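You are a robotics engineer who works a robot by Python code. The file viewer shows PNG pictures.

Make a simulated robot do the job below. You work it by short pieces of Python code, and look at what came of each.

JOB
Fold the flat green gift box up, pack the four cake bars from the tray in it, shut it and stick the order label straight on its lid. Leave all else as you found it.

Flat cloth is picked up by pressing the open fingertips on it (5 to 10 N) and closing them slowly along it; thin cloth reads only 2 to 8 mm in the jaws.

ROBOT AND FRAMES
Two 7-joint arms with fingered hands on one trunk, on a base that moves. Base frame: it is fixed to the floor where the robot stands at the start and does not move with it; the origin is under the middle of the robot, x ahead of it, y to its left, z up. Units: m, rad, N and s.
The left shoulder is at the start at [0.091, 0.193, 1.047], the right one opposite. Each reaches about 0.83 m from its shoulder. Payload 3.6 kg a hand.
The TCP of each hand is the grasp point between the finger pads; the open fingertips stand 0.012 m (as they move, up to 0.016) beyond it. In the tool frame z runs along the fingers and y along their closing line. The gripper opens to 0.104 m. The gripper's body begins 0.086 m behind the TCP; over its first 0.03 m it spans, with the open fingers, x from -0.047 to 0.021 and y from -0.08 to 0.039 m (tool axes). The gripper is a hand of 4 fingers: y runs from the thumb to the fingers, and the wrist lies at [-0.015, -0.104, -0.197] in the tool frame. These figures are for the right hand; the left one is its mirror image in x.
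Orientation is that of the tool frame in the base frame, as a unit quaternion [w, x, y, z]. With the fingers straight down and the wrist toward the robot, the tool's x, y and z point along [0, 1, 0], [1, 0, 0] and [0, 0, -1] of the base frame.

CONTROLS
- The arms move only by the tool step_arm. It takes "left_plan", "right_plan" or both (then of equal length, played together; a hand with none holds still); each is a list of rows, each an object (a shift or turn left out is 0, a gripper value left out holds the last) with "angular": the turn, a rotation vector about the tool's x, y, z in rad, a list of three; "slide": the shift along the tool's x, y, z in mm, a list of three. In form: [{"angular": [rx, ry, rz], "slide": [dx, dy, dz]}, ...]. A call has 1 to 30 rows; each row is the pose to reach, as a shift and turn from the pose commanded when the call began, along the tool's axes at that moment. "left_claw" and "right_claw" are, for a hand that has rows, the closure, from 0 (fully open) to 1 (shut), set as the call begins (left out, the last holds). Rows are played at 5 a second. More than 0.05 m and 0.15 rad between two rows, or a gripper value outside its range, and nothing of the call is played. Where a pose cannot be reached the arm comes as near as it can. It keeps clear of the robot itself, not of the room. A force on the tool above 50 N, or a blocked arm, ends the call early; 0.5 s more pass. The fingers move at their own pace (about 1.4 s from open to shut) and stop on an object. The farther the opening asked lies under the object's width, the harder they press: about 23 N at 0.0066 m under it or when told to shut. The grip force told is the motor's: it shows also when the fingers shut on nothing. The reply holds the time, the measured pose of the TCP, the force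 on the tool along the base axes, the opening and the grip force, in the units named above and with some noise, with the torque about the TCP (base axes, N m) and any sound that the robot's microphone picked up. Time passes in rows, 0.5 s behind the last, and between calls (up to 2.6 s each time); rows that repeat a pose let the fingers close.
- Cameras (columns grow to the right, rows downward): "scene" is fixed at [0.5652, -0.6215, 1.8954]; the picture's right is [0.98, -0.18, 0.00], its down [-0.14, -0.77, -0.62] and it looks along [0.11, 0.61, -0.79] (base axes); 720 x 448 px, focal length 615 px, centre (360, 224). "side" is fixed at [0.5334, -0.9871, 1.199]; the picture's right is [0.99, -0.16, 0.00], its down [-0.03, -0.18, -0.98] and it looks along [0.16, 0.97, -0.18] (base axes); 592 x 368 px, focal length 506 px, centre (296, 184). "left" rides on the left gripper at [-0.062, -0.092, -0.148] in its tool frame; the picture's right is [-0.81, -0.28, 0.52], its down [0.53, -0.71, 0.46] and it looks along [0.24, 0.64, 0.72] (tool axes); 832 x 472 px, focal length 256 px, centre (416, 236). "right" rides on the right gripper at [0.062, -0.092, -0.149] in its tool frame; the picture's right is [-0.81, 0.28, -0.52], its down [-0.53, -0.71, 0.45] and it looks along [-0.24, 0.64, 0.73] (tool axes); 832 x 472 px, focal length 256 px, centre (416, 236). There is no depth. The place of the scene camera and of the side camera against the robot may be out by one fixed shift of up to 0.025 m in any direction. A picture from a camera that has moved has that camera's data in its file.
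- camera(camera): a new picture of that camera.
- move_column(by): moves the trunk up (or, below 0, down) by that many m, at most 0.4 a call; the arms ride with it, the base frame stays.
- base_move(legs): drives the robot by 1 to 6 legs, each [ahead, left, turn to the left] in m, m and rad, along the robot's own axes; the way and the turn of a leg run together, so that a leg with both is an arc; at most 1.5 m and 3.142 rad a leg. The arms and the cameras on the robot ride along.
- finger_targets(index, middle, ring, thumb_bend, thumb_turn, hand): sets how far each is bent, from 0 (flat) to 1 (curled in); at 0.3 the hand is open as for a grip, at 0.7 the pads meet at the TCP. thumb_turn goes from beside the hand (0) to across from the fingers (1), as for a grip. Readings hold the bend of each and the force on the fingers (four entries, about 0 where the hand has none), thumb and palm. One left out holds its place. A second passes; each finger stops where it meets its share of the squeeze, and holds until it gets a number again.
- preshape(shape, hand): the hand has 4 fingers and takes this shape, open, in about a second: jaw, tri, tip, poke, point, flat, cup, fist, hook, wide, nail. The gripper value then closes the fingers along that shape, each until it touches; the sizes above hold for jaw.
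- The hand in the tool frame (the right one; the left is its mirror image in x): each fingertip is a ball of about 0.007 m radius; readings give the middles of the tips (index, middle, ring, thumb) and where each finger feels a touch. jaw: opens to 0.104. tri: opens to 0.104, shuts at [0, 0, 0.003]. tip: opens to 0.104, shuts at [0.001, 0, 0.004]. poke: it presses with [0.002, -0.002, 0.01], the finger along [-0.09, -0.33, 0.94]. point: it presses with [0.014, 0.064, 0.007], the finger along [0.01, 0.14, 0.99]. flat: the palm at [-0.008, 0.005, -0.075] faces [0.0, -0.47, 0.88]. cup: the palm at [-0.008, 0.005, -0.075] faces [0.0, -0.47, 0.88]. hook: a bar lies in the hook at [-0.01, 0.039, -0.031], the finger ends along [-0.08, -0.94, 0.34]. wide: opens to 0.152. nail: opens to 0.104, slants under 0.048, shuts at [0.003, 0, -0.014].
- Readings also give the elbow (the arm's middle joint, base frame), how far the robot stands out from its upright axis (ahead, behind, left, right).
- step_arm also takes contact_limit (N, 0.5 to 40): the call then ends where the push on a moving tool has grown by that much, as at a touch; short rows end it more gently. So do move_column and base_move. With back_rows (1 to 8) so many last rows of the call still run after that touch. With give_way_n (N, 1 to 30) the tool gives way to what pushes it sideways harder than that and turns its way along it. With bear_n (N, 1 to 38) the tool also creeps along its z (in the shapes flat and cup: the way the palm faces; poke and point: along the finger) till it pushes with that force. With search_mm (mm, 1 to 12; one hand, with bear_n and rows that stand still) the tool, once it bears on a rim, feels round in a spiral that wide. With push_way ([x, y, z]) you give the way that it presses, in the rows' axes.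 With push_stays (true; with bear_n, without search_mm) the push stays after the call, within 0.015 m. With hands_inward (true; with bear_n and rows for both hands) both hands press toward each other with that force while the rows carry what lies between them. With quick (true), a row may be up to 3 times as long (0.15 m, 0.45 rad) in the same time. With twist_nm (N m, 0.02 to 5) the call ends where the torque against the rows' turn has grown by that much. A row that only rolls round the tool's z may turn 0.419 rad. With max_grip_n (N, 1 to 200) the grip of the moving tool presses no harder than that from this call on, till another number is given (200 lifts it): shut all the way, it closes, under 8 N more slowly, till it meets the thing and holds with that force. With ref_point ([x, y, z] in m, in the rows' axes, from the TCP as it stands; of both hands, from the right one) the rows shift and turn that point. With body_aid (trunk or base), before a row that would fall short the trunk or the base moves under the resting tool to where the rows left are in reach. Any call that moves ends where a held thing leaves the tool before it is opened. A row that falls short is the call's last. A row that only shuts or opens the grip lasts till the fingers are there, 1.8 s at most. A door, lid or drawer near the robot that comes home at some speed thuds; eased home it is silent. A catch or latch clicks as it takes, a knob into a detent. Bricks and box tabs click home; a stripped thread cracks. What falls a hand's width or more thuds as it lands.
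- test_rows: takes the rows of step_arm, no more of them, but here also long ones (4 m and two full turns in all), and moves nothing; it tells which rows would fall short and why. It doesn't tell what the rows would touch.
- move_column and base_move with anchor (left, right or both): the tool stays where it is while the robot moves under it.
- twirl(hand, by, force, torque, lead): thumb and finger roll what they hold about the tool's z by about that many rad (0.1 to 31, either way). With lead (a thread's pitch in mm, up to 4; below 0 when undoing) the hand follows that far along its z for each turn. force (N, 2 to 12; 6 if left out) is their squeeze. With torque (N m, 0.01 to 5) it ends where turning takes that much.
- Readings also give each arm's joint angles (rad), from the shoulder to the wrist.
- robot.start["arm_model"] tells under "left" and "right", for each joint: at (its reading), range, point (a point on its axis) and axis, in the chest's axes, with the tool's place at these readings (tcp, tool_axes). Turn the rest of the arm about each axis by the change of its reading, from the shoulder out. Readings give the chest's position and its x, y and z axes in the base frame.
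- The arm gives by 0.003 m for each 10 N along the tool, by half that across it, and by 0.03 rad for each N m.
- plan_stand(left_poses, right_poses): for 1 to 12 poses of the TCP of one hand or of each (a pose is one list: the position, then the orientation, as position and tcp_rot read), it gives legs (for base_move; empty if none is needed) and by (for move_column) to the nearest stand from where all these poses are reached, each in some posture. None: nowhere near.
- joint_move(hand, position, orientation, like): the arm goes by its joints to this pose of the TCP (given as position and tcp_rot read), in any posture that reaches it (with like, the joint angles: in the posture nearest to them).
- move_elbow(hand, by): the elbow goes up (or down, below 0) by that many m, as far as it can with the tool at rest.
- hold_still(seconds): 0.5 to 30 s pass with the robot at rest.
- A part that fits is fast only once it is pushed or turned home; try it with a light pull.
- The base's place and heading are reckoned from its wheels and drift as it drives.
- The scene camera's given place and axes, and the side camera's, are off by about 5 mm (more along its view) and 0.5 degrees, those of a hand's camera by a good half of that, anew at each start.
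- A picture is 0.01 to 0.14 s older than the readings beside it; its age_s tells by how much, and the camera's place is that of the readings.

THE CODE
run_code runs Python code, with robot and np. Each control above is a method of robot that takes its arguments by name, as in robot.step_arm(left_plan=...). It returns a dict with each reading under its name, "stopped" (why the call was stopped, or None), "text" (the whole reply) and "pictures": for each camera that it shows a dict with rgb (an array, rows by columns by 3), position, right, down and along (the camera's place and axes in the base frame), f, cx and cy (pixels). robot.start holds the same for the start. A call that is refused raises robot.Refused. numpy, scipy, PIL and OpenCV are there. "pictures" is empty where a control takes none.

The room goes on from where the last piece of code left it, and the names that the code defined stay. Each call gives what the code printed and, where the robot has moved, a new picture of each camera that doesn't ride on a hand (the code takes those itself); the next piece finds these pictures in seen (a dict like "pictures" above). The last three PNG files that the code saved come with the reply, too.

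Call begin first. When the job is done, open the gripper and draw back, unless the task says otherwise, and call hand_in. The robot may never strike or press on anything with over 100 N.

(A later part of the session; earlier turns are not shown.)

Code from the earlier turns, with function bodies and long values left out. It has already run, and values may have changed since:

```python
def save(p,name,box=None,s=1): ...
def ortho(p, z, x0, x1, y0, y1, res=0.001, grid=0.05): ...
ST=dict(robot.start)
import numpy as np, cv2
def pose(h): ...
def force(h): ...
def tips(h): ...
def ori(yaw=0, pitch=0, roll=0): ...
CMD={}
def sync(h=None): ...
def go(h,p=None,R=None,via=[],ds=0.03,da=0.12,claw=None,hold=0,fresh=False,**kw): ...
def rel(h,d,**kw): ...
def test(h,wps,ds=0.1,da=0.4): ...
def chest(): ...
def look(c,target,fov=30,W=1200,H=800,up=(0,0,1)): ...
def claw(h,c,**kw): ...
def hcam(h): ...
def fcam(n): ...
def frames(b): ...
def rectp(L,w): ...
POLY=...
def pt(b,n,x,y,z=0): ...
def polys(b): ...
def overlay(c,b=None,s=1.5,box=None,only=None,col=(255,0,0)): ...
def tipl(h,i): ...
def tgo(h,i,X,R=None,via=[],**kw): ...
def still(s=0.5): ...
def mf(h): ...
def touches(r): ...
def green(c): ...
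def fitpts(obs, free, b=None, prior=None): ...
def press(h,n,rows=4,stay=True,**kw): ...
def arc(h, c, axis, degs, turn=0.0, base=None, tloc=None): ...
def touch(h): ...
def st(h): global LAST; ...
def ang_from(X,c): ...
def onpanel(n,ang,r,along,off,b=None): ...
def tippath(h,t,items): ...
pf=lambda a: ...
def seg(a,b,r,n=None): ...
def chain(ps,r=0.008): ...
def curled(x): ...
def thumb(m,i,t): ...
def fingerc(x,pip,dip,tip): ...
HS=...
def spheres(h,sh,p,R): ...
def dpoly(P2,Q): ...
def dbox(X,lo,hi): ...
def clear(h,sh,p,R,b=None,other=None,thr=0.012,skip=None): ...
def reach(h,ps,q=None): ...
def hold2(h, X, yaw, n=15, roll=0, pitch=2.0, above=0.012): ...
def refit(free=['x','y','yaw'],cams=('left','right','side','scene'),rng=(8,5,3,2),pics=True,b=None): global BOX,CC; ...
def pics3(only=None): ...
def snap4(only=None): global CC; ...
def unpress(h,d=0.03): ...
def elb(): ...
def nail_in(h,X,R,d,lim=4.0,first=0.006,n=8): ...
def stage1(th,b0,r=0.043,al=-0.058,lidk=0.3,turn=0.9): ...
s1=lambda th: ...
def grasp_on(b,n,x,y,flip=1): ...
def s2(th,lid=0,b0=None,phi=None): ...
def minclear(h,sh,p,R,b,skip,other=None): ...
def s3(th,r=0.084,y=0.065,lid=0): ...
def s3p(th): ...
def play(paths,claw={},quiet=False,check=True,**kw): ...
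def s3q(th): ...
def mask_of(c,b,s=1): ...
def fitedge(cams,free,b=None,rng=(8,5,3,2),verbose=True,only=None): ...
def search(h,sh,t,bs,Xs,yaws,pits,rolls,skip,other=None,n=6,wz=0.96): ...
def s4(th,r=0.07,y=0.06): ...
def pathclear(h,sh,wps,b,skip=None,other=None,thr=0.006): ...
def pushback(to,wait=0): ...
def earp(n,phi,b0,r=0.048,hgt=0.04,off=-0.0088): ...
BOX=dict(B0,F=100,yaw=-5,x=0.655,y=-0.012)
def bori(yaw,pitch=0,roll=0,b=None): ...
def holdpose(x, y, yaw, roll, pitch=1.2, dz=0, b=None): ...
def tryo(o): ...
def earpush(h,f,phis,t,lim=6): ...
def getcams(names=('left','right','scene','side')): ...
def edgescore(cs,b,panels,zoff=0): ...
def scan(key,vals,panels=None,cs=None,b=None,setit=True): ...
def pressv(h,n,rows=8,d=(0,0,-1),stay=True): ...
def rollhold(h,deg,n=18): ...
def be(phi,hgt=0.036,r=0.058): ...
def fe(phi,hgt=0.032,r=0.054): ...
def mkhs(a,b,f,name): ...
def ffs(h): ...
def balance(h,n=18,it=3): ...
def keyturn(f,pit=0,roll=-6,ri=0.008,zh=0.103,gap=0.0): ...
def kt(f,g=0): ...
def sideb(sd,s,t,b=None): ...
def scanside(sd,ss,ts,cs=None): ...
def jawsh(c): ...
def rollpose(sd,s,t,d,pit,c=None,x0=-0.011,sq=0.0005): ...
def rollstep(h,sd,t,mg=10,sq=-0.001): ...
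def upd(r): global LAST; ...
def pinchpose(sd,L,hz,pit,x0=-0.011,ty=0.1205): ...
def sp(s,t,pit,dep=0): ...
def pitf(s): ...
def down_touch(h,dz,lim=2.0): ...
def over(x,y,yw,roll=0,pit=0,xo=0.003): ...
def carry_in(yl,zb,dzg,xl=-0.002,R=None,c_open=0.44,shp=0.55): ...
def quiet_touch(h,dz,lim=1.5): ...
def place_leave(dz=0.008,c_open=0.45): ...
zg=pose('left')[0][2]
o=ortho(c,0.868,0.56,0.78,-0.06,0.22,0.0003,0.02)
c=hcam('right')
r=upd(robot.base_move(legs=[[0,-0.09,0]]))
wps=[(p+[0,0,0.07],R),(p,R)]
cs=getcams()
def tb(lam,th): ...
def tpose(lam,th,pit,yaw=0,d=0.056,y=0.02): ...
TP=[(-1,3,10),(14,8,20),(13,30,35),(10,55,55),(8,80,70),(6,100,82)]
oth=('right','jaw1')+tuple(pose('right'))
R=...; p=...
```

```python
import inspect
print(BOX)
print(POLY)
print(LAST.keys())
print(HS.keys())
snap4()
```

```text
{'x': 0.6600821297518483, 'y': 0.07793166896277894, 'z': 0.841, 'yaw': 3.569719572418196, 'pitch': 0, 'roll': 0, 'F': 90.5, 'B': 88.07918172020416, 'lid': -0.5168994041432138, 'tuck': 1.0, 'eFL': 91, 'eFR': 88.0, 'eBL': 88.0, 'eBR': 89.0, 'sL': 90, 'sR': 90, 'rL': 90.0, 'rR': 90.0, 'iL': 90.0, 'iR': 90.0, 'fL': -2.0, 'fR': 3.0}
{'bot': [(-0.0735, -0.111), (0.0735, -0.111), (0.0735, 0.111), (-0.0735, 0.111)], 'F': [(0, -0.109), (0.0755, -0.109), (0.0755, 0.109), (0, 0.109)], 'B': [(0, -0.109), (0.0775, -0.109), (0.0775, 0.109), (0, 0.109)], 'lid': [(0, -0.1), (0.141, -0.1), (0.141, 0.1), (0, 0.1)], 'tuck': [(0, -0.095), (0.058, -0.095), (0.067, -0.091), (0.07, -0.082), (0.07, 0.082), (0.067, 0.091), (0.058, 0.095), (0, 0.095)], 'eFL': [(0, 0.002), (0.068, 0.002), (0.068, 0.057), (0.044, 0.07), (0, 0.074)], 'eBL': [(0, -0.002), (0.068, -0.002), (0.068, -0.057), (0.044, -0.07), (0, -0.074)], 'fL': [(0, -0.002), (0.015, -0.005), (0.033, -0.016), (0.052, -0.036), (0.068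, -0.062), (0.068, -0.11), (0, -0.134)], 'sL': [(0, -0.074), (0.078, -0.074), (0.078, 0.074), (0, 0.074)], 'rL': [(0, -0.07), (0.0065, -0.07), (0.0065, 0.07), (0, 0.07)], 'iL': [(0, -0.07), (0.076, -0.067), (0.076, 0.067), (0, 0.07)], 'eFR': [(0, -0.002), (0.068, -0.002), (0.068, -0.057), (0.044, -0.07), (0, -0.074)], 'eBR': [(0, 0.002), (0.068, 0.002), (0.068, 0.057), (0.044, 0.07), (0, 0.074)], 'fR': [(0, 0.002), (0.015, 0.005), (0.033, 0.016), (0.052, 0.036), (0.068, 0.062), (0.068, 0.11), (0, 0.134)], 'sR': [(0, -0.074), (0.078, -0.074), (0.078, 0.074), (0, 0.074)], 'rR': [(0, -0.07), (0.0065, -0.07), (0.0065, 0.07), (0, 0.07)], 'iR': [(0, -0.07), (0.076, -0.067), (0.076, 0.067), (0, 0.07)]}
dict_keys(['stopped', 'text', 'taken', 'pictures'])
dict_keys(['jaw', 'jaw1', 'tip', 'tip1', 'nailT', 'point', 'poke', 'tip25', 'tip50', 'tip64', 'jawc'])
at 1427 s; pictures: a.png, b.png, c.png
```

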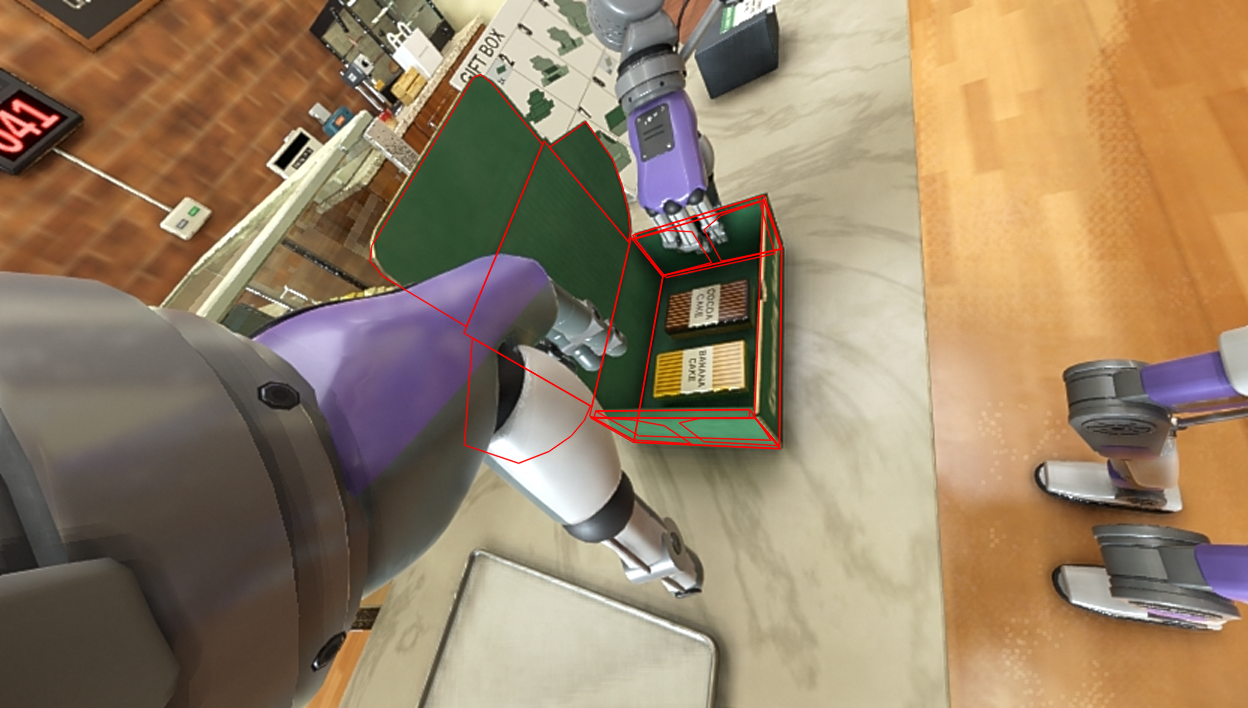

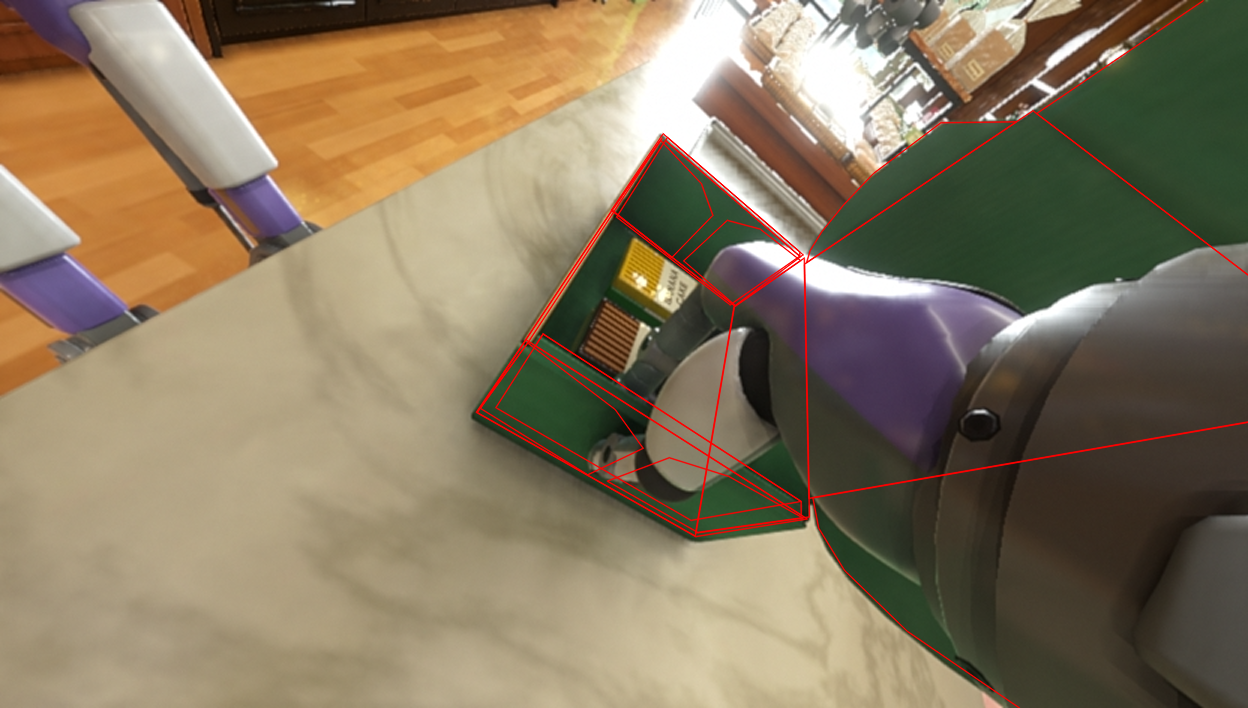

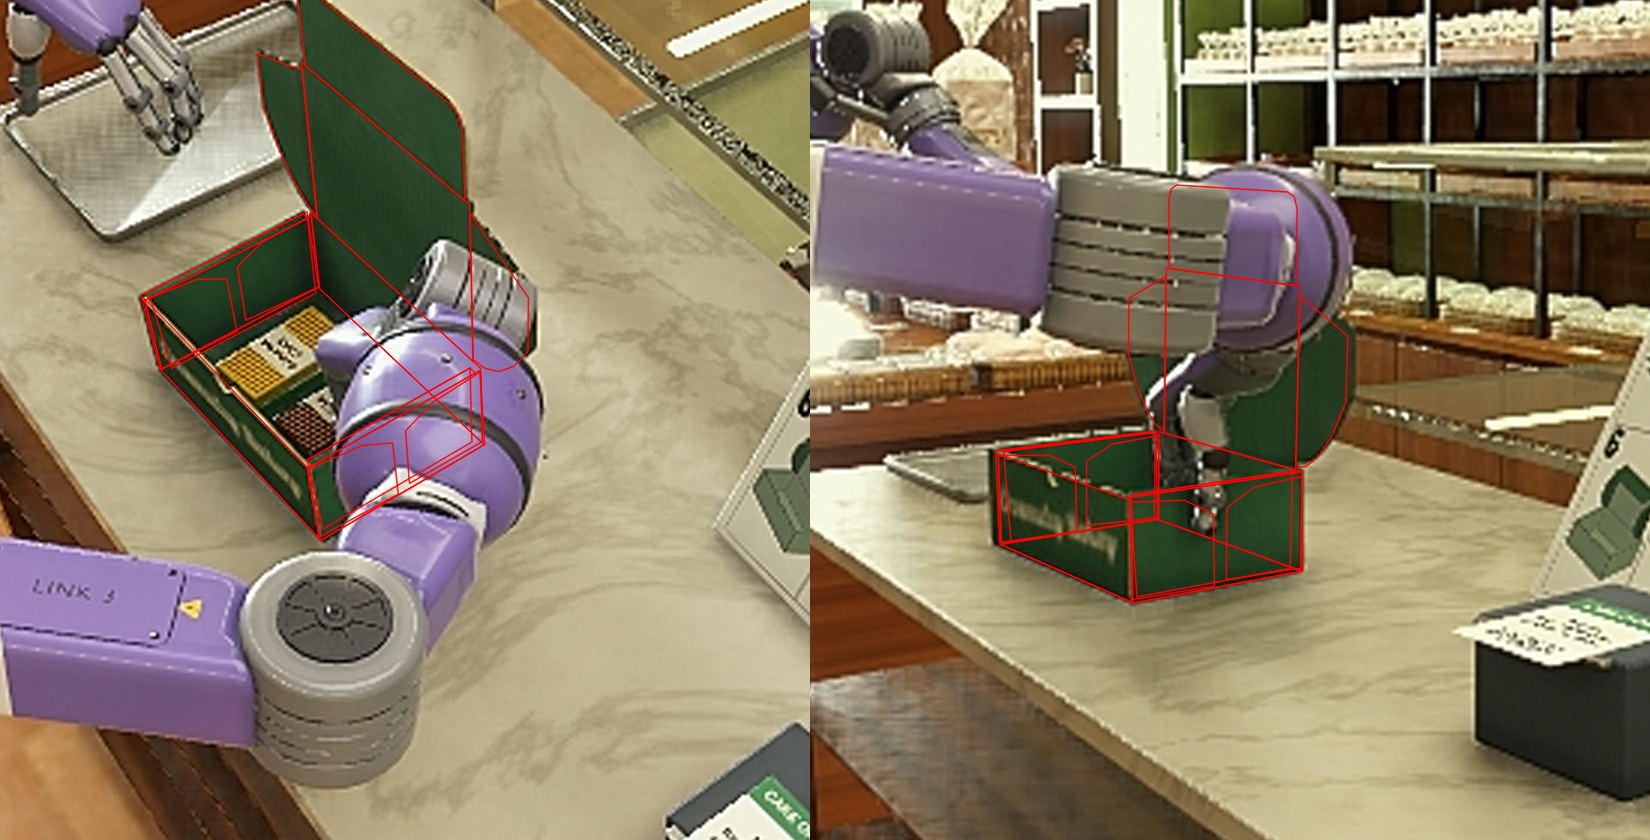

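```python
print(pose('left')[0],pose('right')[0],chest(),elb())
for dx in [0.06,0.09,0.12]:
    print('dx',dx)
    ps=[]
    for lam,th,pit in TP:
        b,p,R=tpose(lam,th,pit)
        ps.append((p+np.array([dx,0,0]),R))
        print(np.round(p,3),np.round(p+R@np.array([0.015,-0.104,-0.197]),3))
    print(reach('left',ps))
    p,R=pose('right'); print(reach('right',[(p+np.array([dx,0,0]),R)]))
print(LAST['text'])
```

```text
elbows [0.38  0.544 1.143] [ 0.462 -0.324  1.114]
[0.598  0.2342 1.0411] [ 0.651  -0.0282  0.8952] (array([0.2153, 0.0749, 1.1651]), array([[ 0.8738,  0.0059,  0.4863],
       [-0.0051,  1.    , -0.0029],
       [-0.4863,  0.    ,  0.8738]])) None
dx 0.06
[0.741 0.103 1.118] [0.604 0.11  1.294]
[0.685 0.1   1.112] [0.519 0.104 1.261]
[0.669 0.099 1.101] [0.471 0.101 1.203]
[0.663 0.098 1.085] [0.441 0.099 1.113]
[0.661 0.098 1.064] [0.44  0.099 1.033]
[0.668 0.098 1.046] [0.458 0.1   0.97 ]
(np.float64(0.0), array([ 1.92,  0.39, -2.04,  1.98, -0.78, -1.94,  1.86]))
(np.float64(0.0), array([ 1.9 ,  0.66, -1.47,  1.34,  2.  , -1.19, -1.1 ]))
dx 0.09
[0.741 0.103 1.118] [0.604 0.11  1.294]
[0.685 0.1   1.112] [0.519 0.104 1.261]
[0.669 0.099 1.101] [0.471 0.101 1.203]
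[0.663 0.098 1.085] [0.441 0.099 1.113]
[0.661 0.098 1.064] [0.44  0.099 1.033]
[0.668 0.098 1.046] [0.458 0.1   0.97 ]
(np.float64(0.0), array([ 1.88,  0.41, -1.96,  1.88, -0.8 , -1.81,  1.87]))
(np.float64(0.0), array([ 1.9 ,  0.56, -1.46,  1.14,  2.02, -1.25, -1.19]))
dx 0.12
[0.741 0.103 1.118] [0.604 0.11  1.294]
[0.685 0.1   1.112] [0.519 0.104 1.261]
[0.669 0.099 1.101] [0.471 0.101 1.203]
[0.663 0.098 1.085] [0.441 0.099 1.113]
[0.661 0.098 1.064] [0.44  0.099 1.033]
[0.668 0.098 1.046] [0.458 0.1   0.97 ]
(np.float64(0.0), array([ 1.84,  0.41, -1.89,  1.78, -0.81, -1.7 ,  1.9 ]))
(np.float64(0.0), array([ 1.92,  0.44, -1.45,  0.9 ,  2.04, -1.32, -1.3 ]))
taken
at 1427 s; pictures: none, as the robot has not moved
```

```python
r=robot.base_move(legs=[[-0.08,0,0]],anchor='right'); upd(r); sync()
print(r['stopped'])
print(pose('left')[0],pose('right')[0],chest()[0]); elb()
print(force('right'))
r=pressv('right',4)
print(pose('right')[0],force('right'))
print(refit(['x','y','yaw'],pics=False)); print(BOX)
```

```text
None
[0.5198 0.2349 1.0395] [ 0.6491 -0.0299  0.8945] [0.1346 0.0751 1.1649]
elbows [0.301 0.545 1.143] [ 0.42  -0.274  1.104]
[ 0.1893 -0.3069  3.5   ]
[ 0.6492 -0.03    0.8944] [-0.246   0.6629  4.    ]
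{'x': 0.6638, 'y': 0.0737, 'yaw': 1.1} n [212, 220, 324, 204] med 0.72
None
{'x': 0.6638090645761098, 'y': 0.0736506930994677, 'z': 0.841, 'yaw': 1.0635335509976227, 'pitch': 0, 'roll': 0, 'F': 90.5, 'B': 88.07918172020416, 'lid': -0.5168994041432138, 'tuck': 1.0, 'eFL': 91, 'eFR': 88.0, 'eBL': 88.0, 'eBR': 89.0, 'sL': 90, 'sR': 90, 'rL': 90.0, 'rR': 90.0, 'iL': 90.0, 'iR': 90.0, 'fL': -2.0, 'fR': 3.0}
at 1435 s; pictures: scene, side
```

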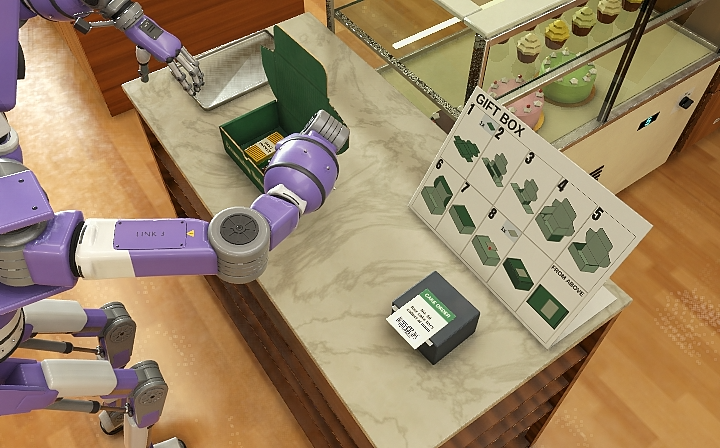

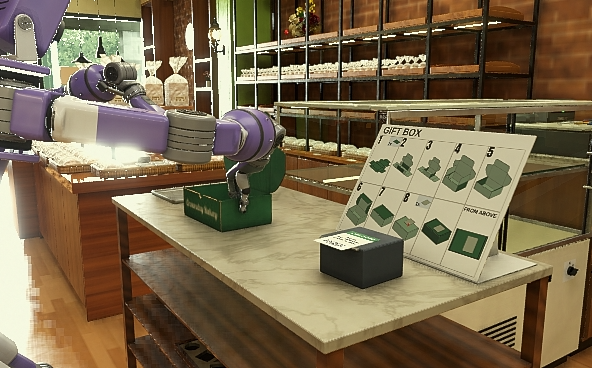

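```python
snap4()
wps=[]
b,p,R=tpose(*TP[0])
pre=p-R[:,2]*0.05
p0,R0=pose('left')
wps=[(np.array([0.58,0.20,1.16]),ori(-30,10)),(pre+np.array([-0.03,0.01,0.015]),R),(pre,R),(p,R)]
for lam,th,pit in TP[1:]:
    b,pp,RR=tpose(lam,th,pit); wps.append((pp,RR))
print(test('left',wps))
print(np.round(R,2))
```

```text
every row is in reach
left fingertips at the last pose, as now bent (base frame): [[0.564, 0.41, 1.103], [0.558, 0.426, 1.104], [0.547, 0.439, 1.106], [0.546, 0.408, 0.988]]
[[-0.02  0.98  0.17]
 [ 1.    0.02  0.  ]
 [ 0.    0.17 -0.98]]
at 1441 s; pictures: scene, side, a.png, b.png, c.png
```

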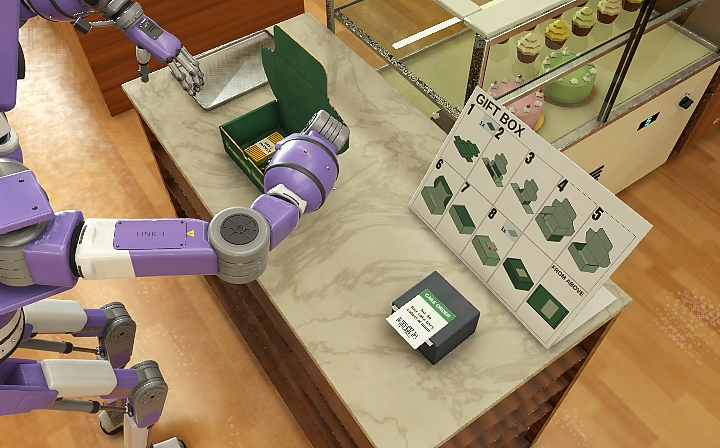

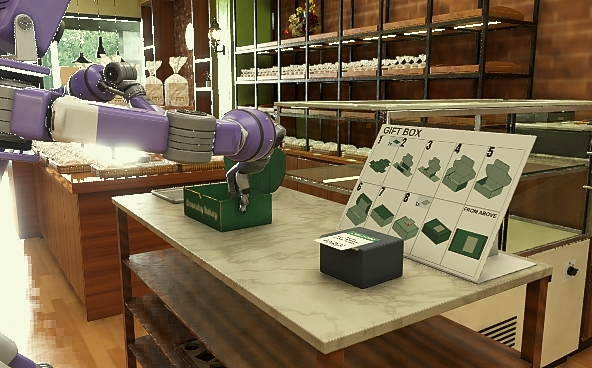

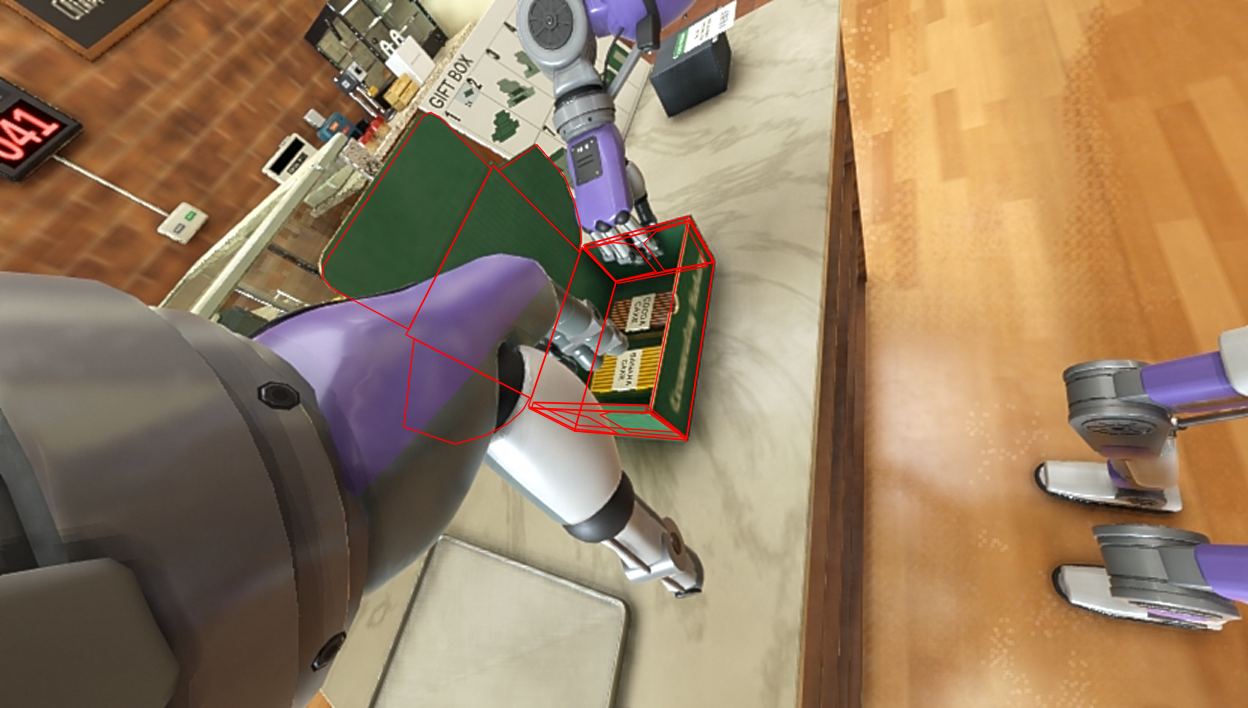

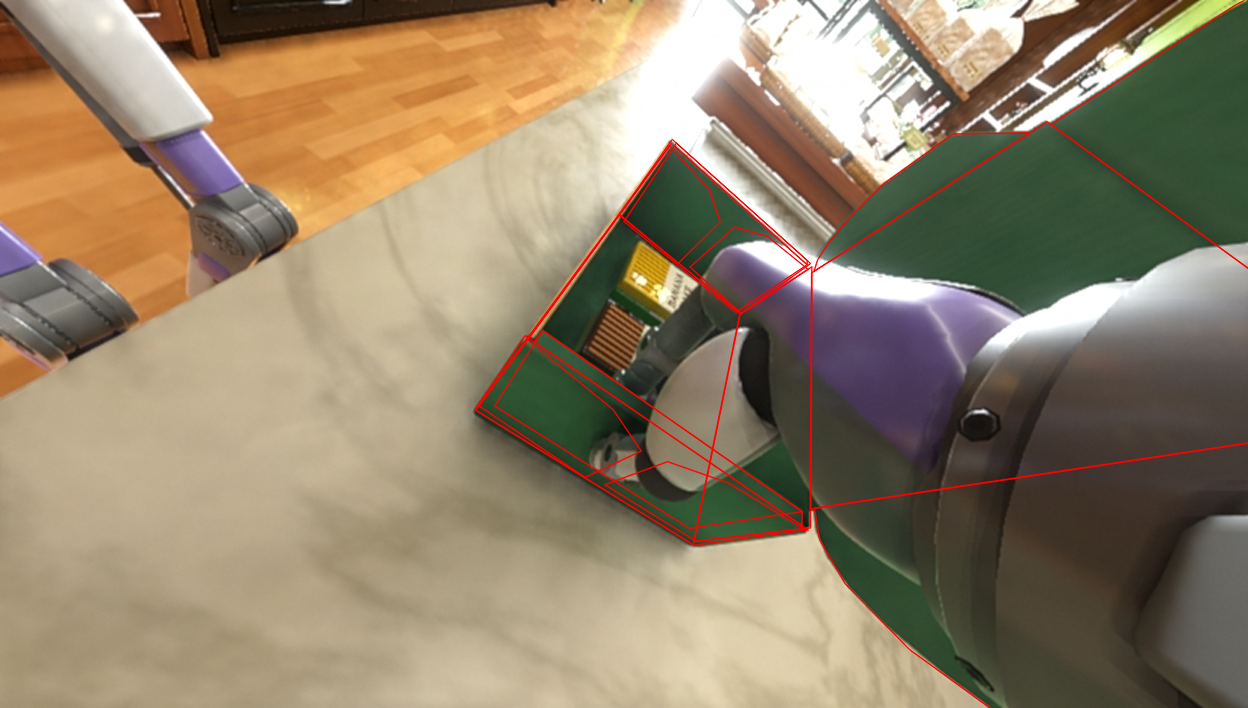

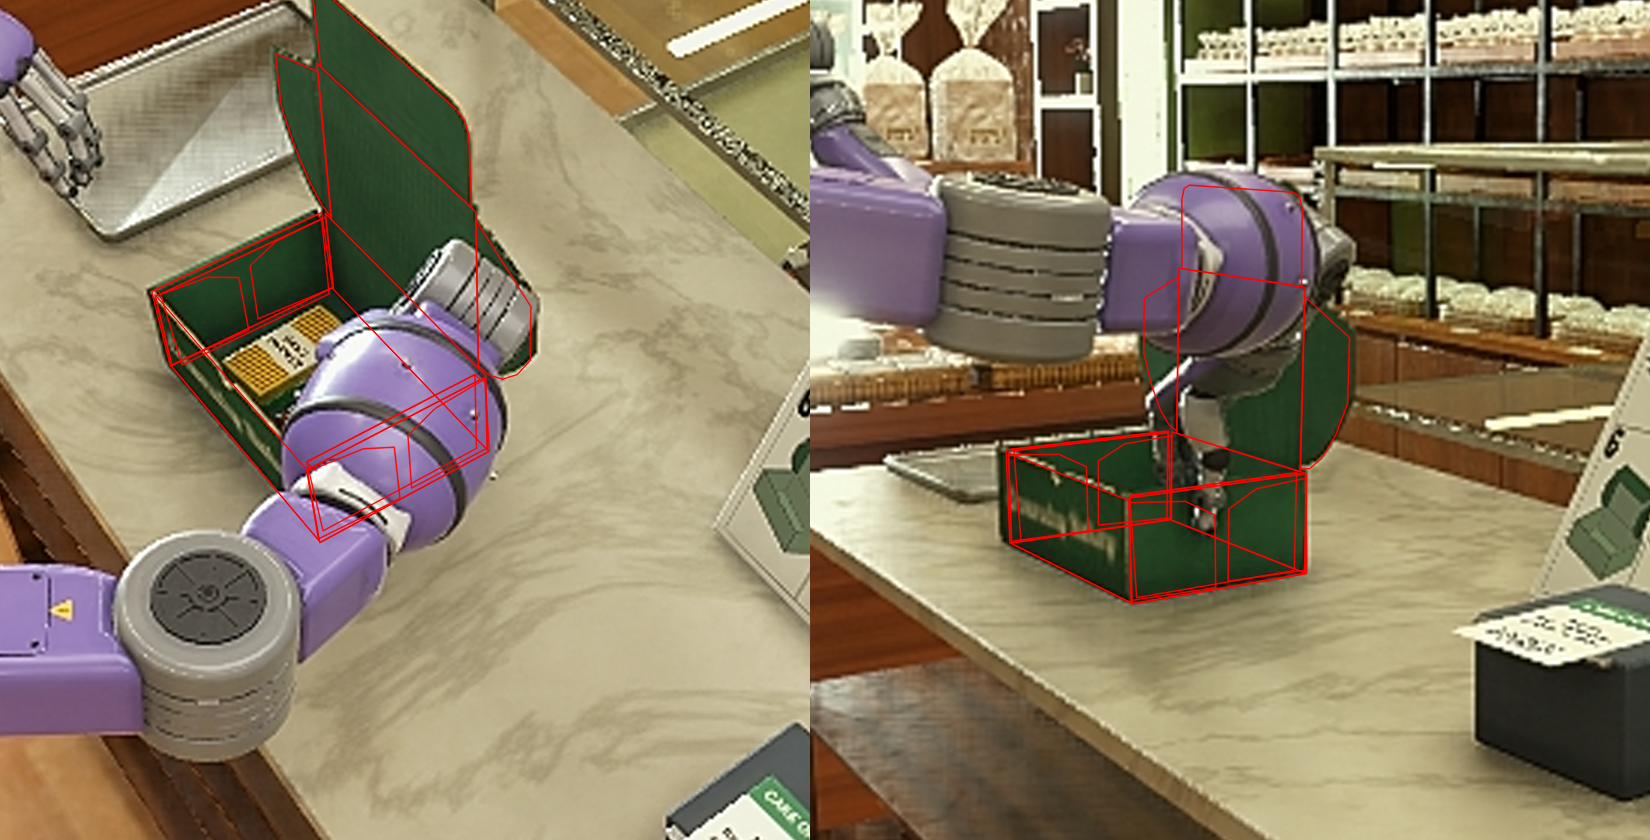

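```python
pr,Rr=pose('right')
for t in TP:
    b,p,R=tpose(*t)
    print(t, clear('right','jaw1',pr,Rr,b), '|', clear('left','jaw1',p,R,b,other=('right','jaw1',pr,Rr)))
b,p,R=tpose(*TP[0]); pre=p-R[:,2]*0.05
go('left',pre,R,via=[(np.array([0.58,0.20,1.16]),ori(-30,10)),(pre+np.array([-0.03,0.01,0.015]),R)],claw=0.55)
st('left'); elb(); print(tips('left'))
snap4()
```

```text
(-1, 3, 10) {'eFR': (-9, [0, -8, -5]), 'eBR': (6, [-28, 6, 0]), 'sR': (-9, [0, -10, -18]), 'rR': (-6, [0, -14, -24]), 'iR': (-5, [6, 4, -9])} | {'tuck': (-8, [-6, 4, -9])}
(14, 8, 20) {'eFR': (-9, [0, -8, -5]), 'eBR': (6, [-28, 6, 0]), 'sR': (-9, [0, -10, -18]), 'rR': (-6, [0, -14, -24]), 'iR': (-5, [6, 4, -9]), 'fR': (9, [-12, -72, -135])} | {'tuck': (-5, [-6, 4, -9])}
(13, 30, 35) {'eFR': (-9, [0, -8, -5]), 'eBR': (6, [-28, 6, 0]), 'sR': (-9, [0, -10, -18]), 'rR': (-6, [0, -14, -24]), 'iR': (-5, [6, 4, -9]), 'fR': (10, [-12, -72, -135])} | {'tuck': (-4, [-6, 4, -9])}
(10, 55, 55) {'eFR': (-9, [0, -8, -5]), 'eBR': (6, [-28, 6, 0]), 'sR': (-9, [0, -10, -18]), 'rR': (-6, [0, -14, -24]), 'iR': (-5, [6, 4, -9])} | {'tuck': (-4, [-6, 4, -9])}
(8, 80, 70) {'eFR': (-9, [0, -8, -5]), 'eBR': (6, [-28, 6, 0]), 'sR': (-9, [0, -10, -18]), 'rR': (-6, [0, -14, -24]), 'iR': (-5, [6, 4, -9])} | {'tuck': (-4, [-6, 5, 4])}
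(6, 100, 82) {'eFR': (-9, [0, -8, -5]), 'eBR': (6, [-28, 6, 0]), 'sR': (-9, [0, -10, -18]), 'rR': (-6, [0, -14, -24]), 'iR': (-5, [6, 4, -9])} | {'tuck': (-5, [0, -9, -11])}
  > left joints allow a turn about the tool's z of: [1.396, -1.222]
left p [0.7365 0.0947 1.1675] z [ 0.17  0.01 -0.98] y [0.98 0.01 0.17] F [-0.6  0.4 -0.1] open 0.0466 ff [0.0, 0.1, 0.0, 0.1, 0.0, 0.0]
left F [-0.29  0.16 -0.01] idx [0.7668 0.0896 1.1694] thb [0.706  0.0949 1.1595] ff [0.0, 0.0, 0.1, 0.0, 0.1, 0.1] None []
elbows [0.45  0.331 1.232] [ 0.421 -0.27   1.106]
[[0.7668 0.0896 1.1694]
 [0.7671 0.1067 1.1693]
 [0.7663 0.1238 1.1729]
 [0.706  0.0949 1.1595]]
at 1446 s; pictures: scene, side, a.png, b.png, c.png
```

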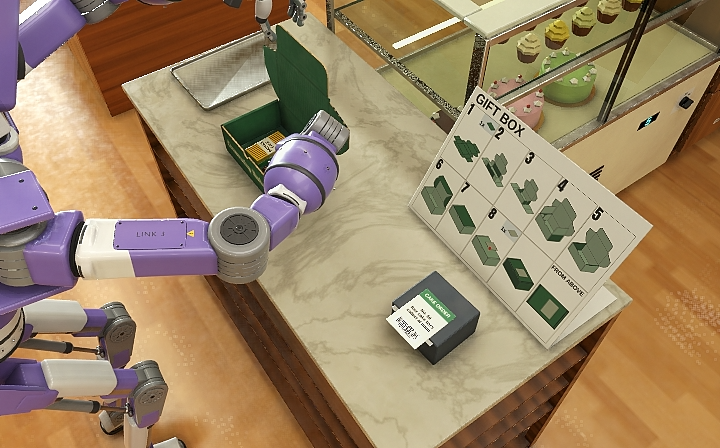

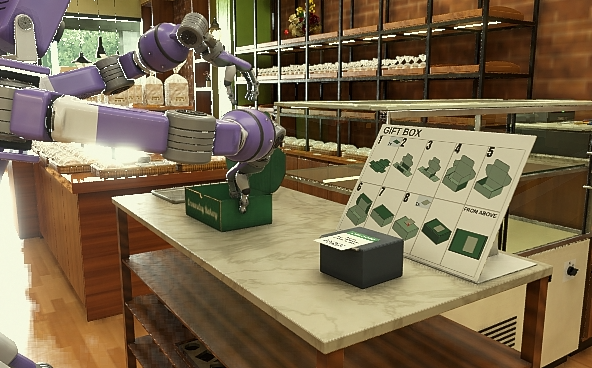

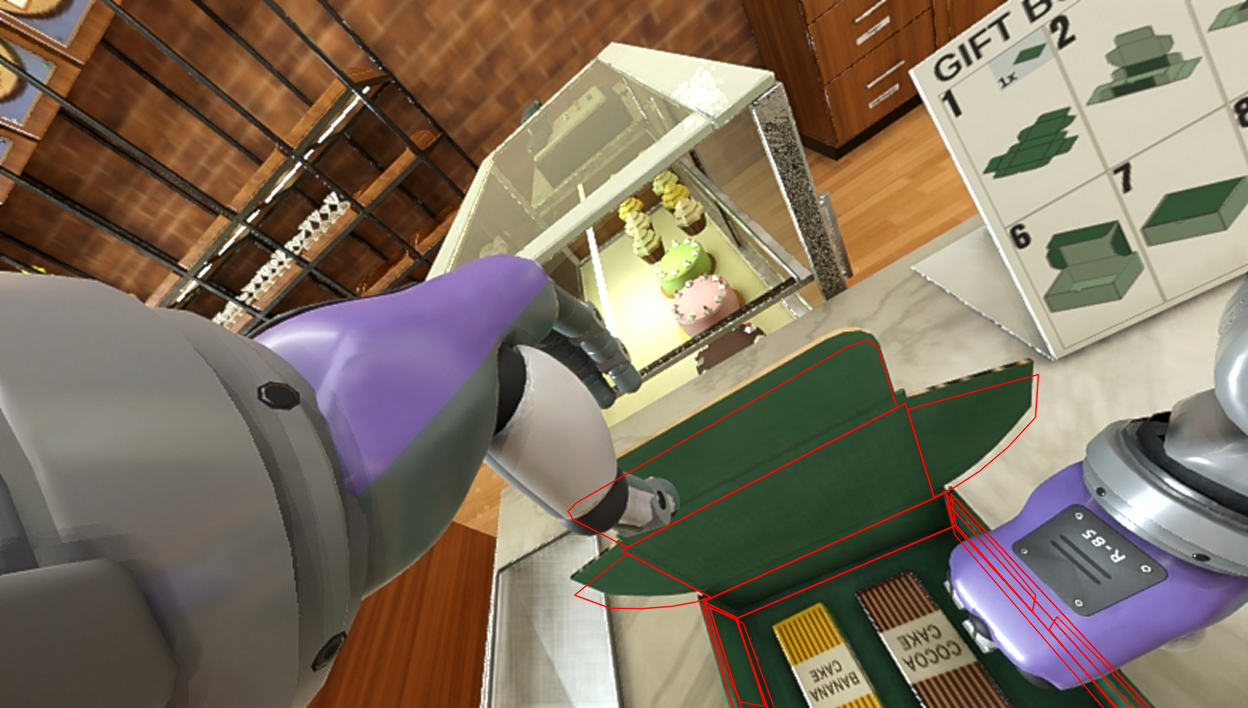

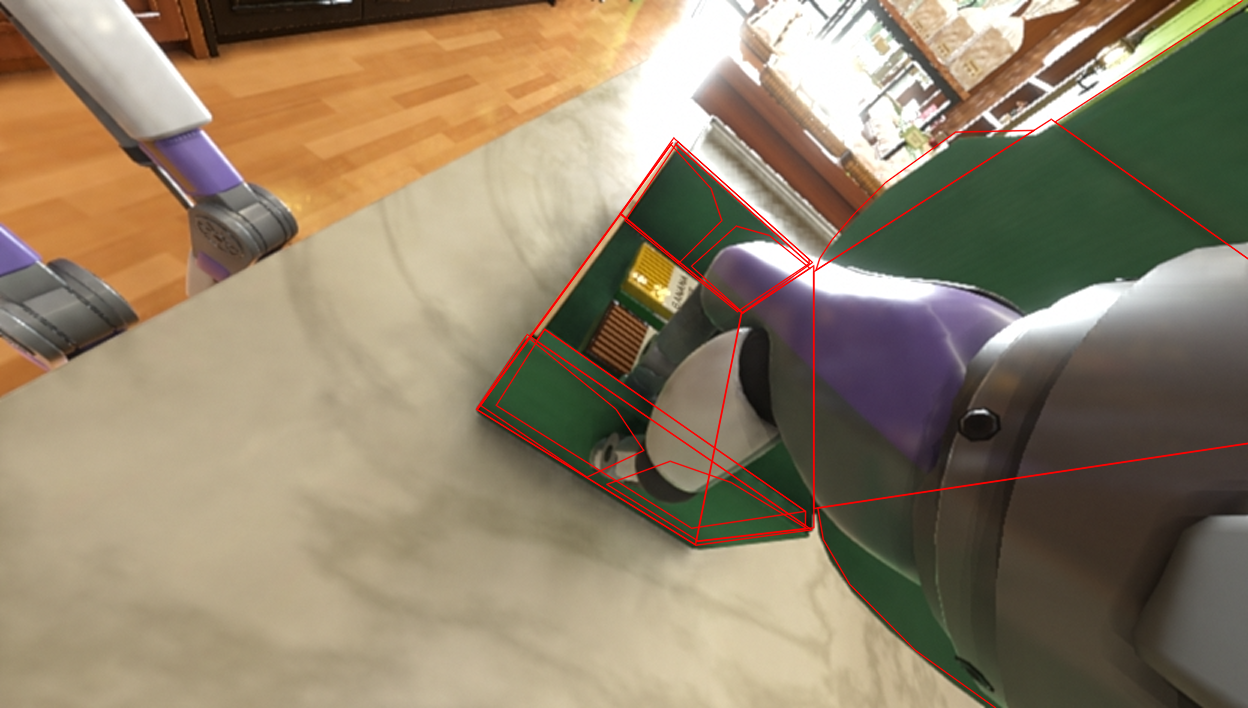

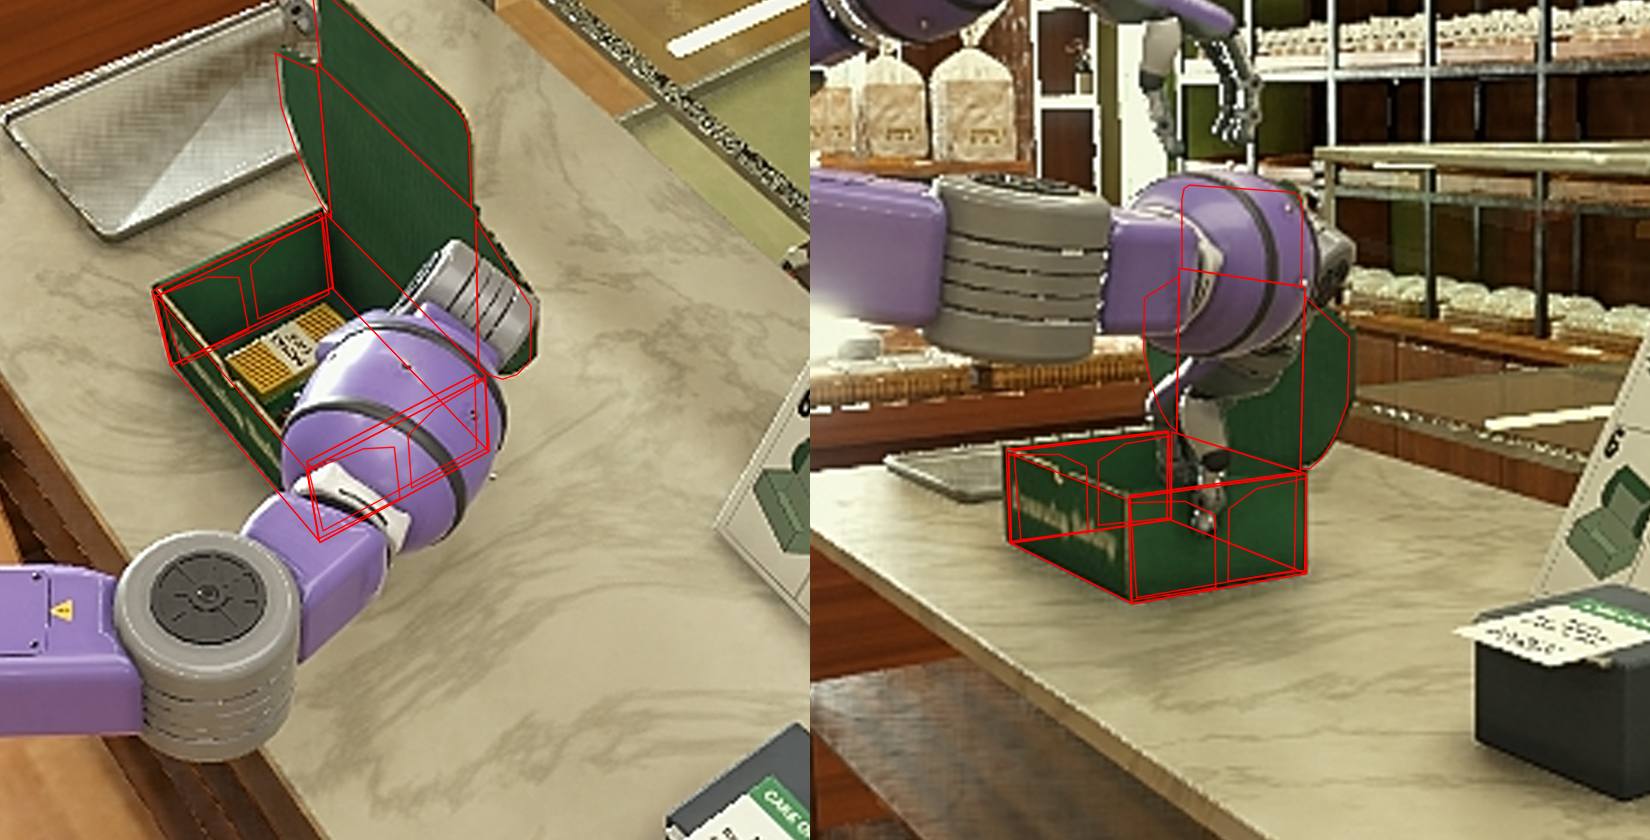

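```python
print(pose('right')[0],force('right'))
refit(['x','y','yaw','lid','tuck','fL','fR'],pics=True); print({k:round(BOX[k],4) for k in ['x','y','yaw','B','lid','tuck','fL','fR']})
```

```text
[ 0.6492 -0.0305  0.8953] [-0.1517 -0.8105  5.    ]
{'x': 0.6676, 'y': 0.0738, 'yaw': -0.9, 'lid': -0.4, 'tuck': 2.1, 'fL': 0.9, 'fR': -4.9} n [82, 246, 298, 201] med 0.83
{'x': 0.6676, 'y': 0.0738, 'yaw': -0.8623, 'B': 88.0792, 'lid': -0.4178, 'tuck': 2.1329, 'fL': 0.8914, 'fR': -4.9285}
at 1446 s; pictures: a.png, b.png, c.png
```

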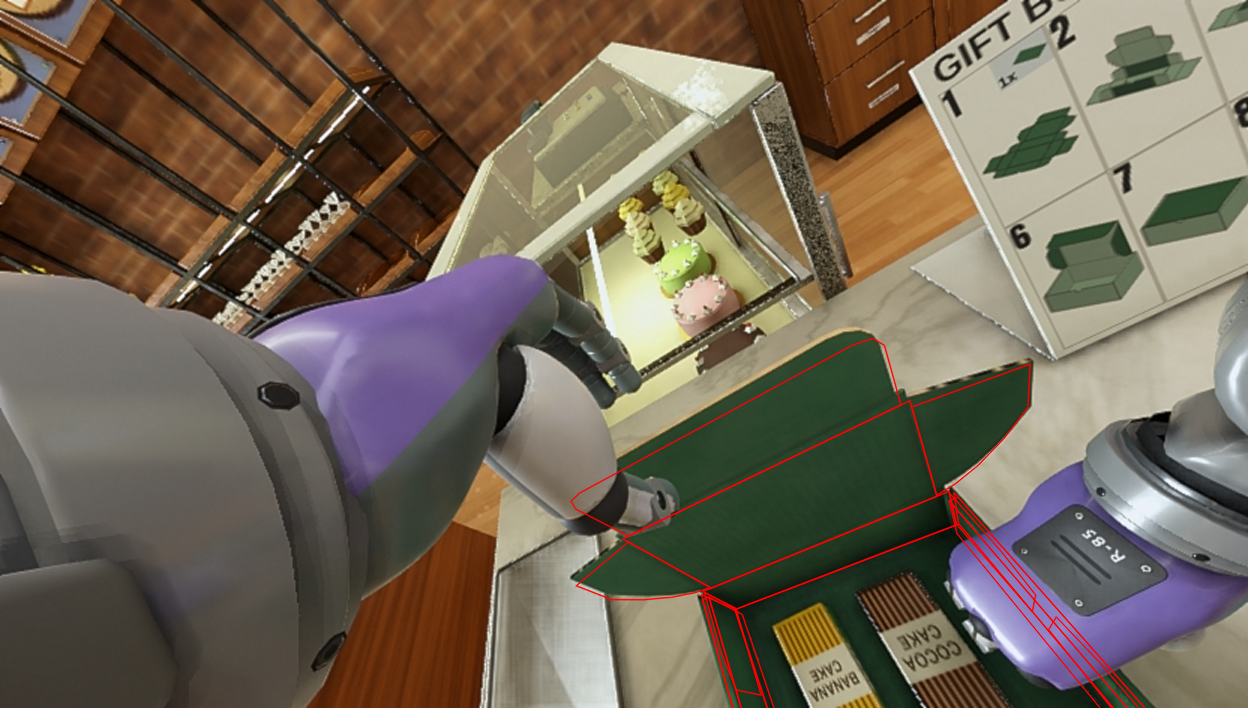

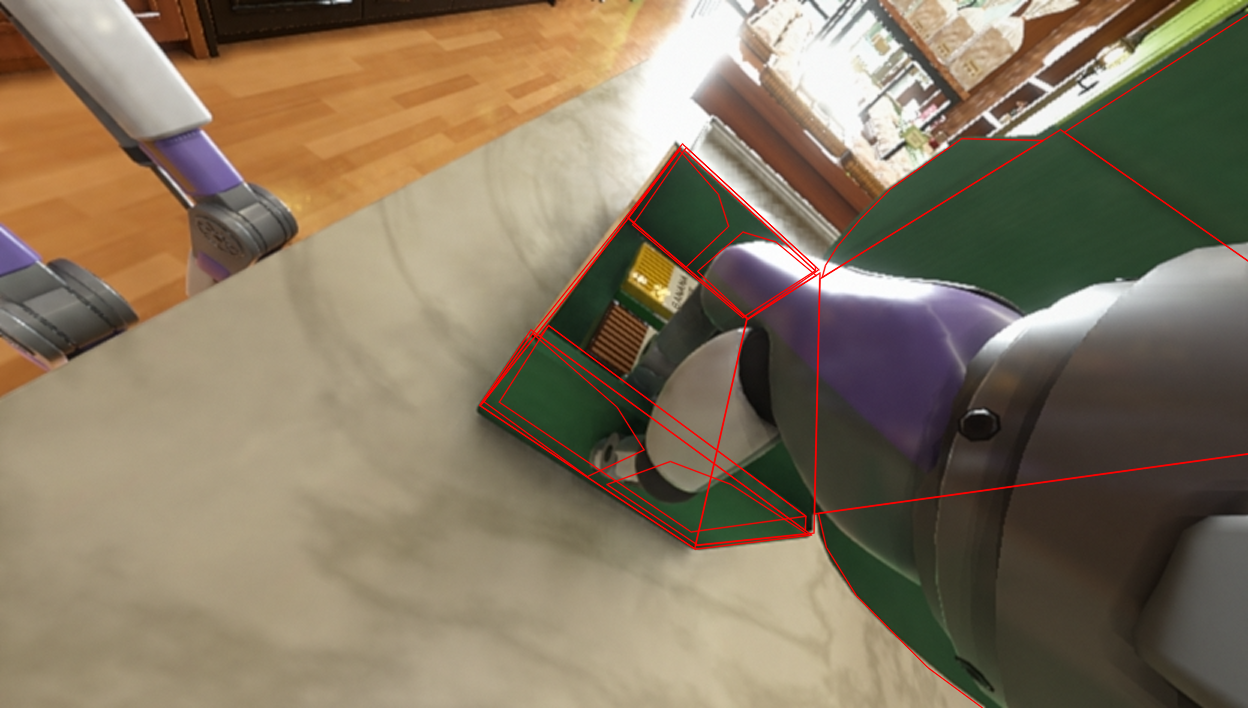

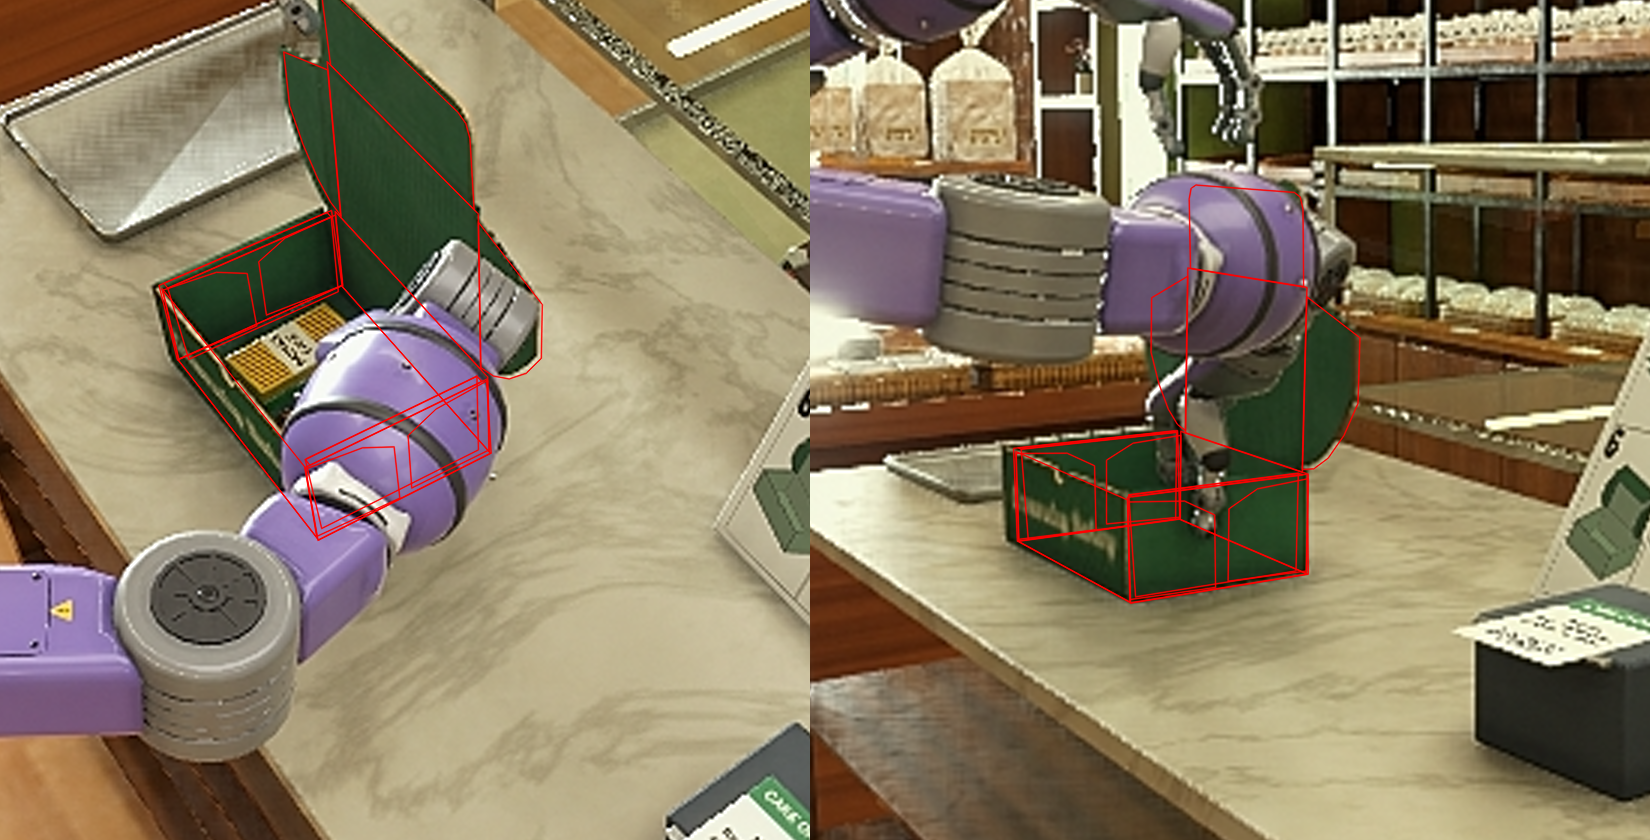

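```python
BOX.update(x=0.665,y=0.0738,yaw=0.3,lid=-1,tuck=0,fL=0,fR=0)
refit(['x','y','yaw','lid','tuck','fL','fR'],cams=('left','right'),pics=True); print({k:round(BOX[k],4) for k in ['x','y','yaw','B','lid','tuck','fL','fR']})
print(LAST['text'])
```

```text
{'x': 0.6692, 'y': 0.0723, 'yaw': -0.4, 'lid': -1.7, 'tuck': 0.6, 'fL': 0.3, 'fR': -1.4} n [110, 228] med 0.56
{'x': 0.6692, 'y': 0.0723, 'yaw': -0.4118, 'B': 88.0792, 'lid': -1.7255, 'tuck': 0.6418, 'fL': 0.3021, 'fR': -1.4311}
taken
at 1446 s; pictures: a.png, b.png, c.png
```

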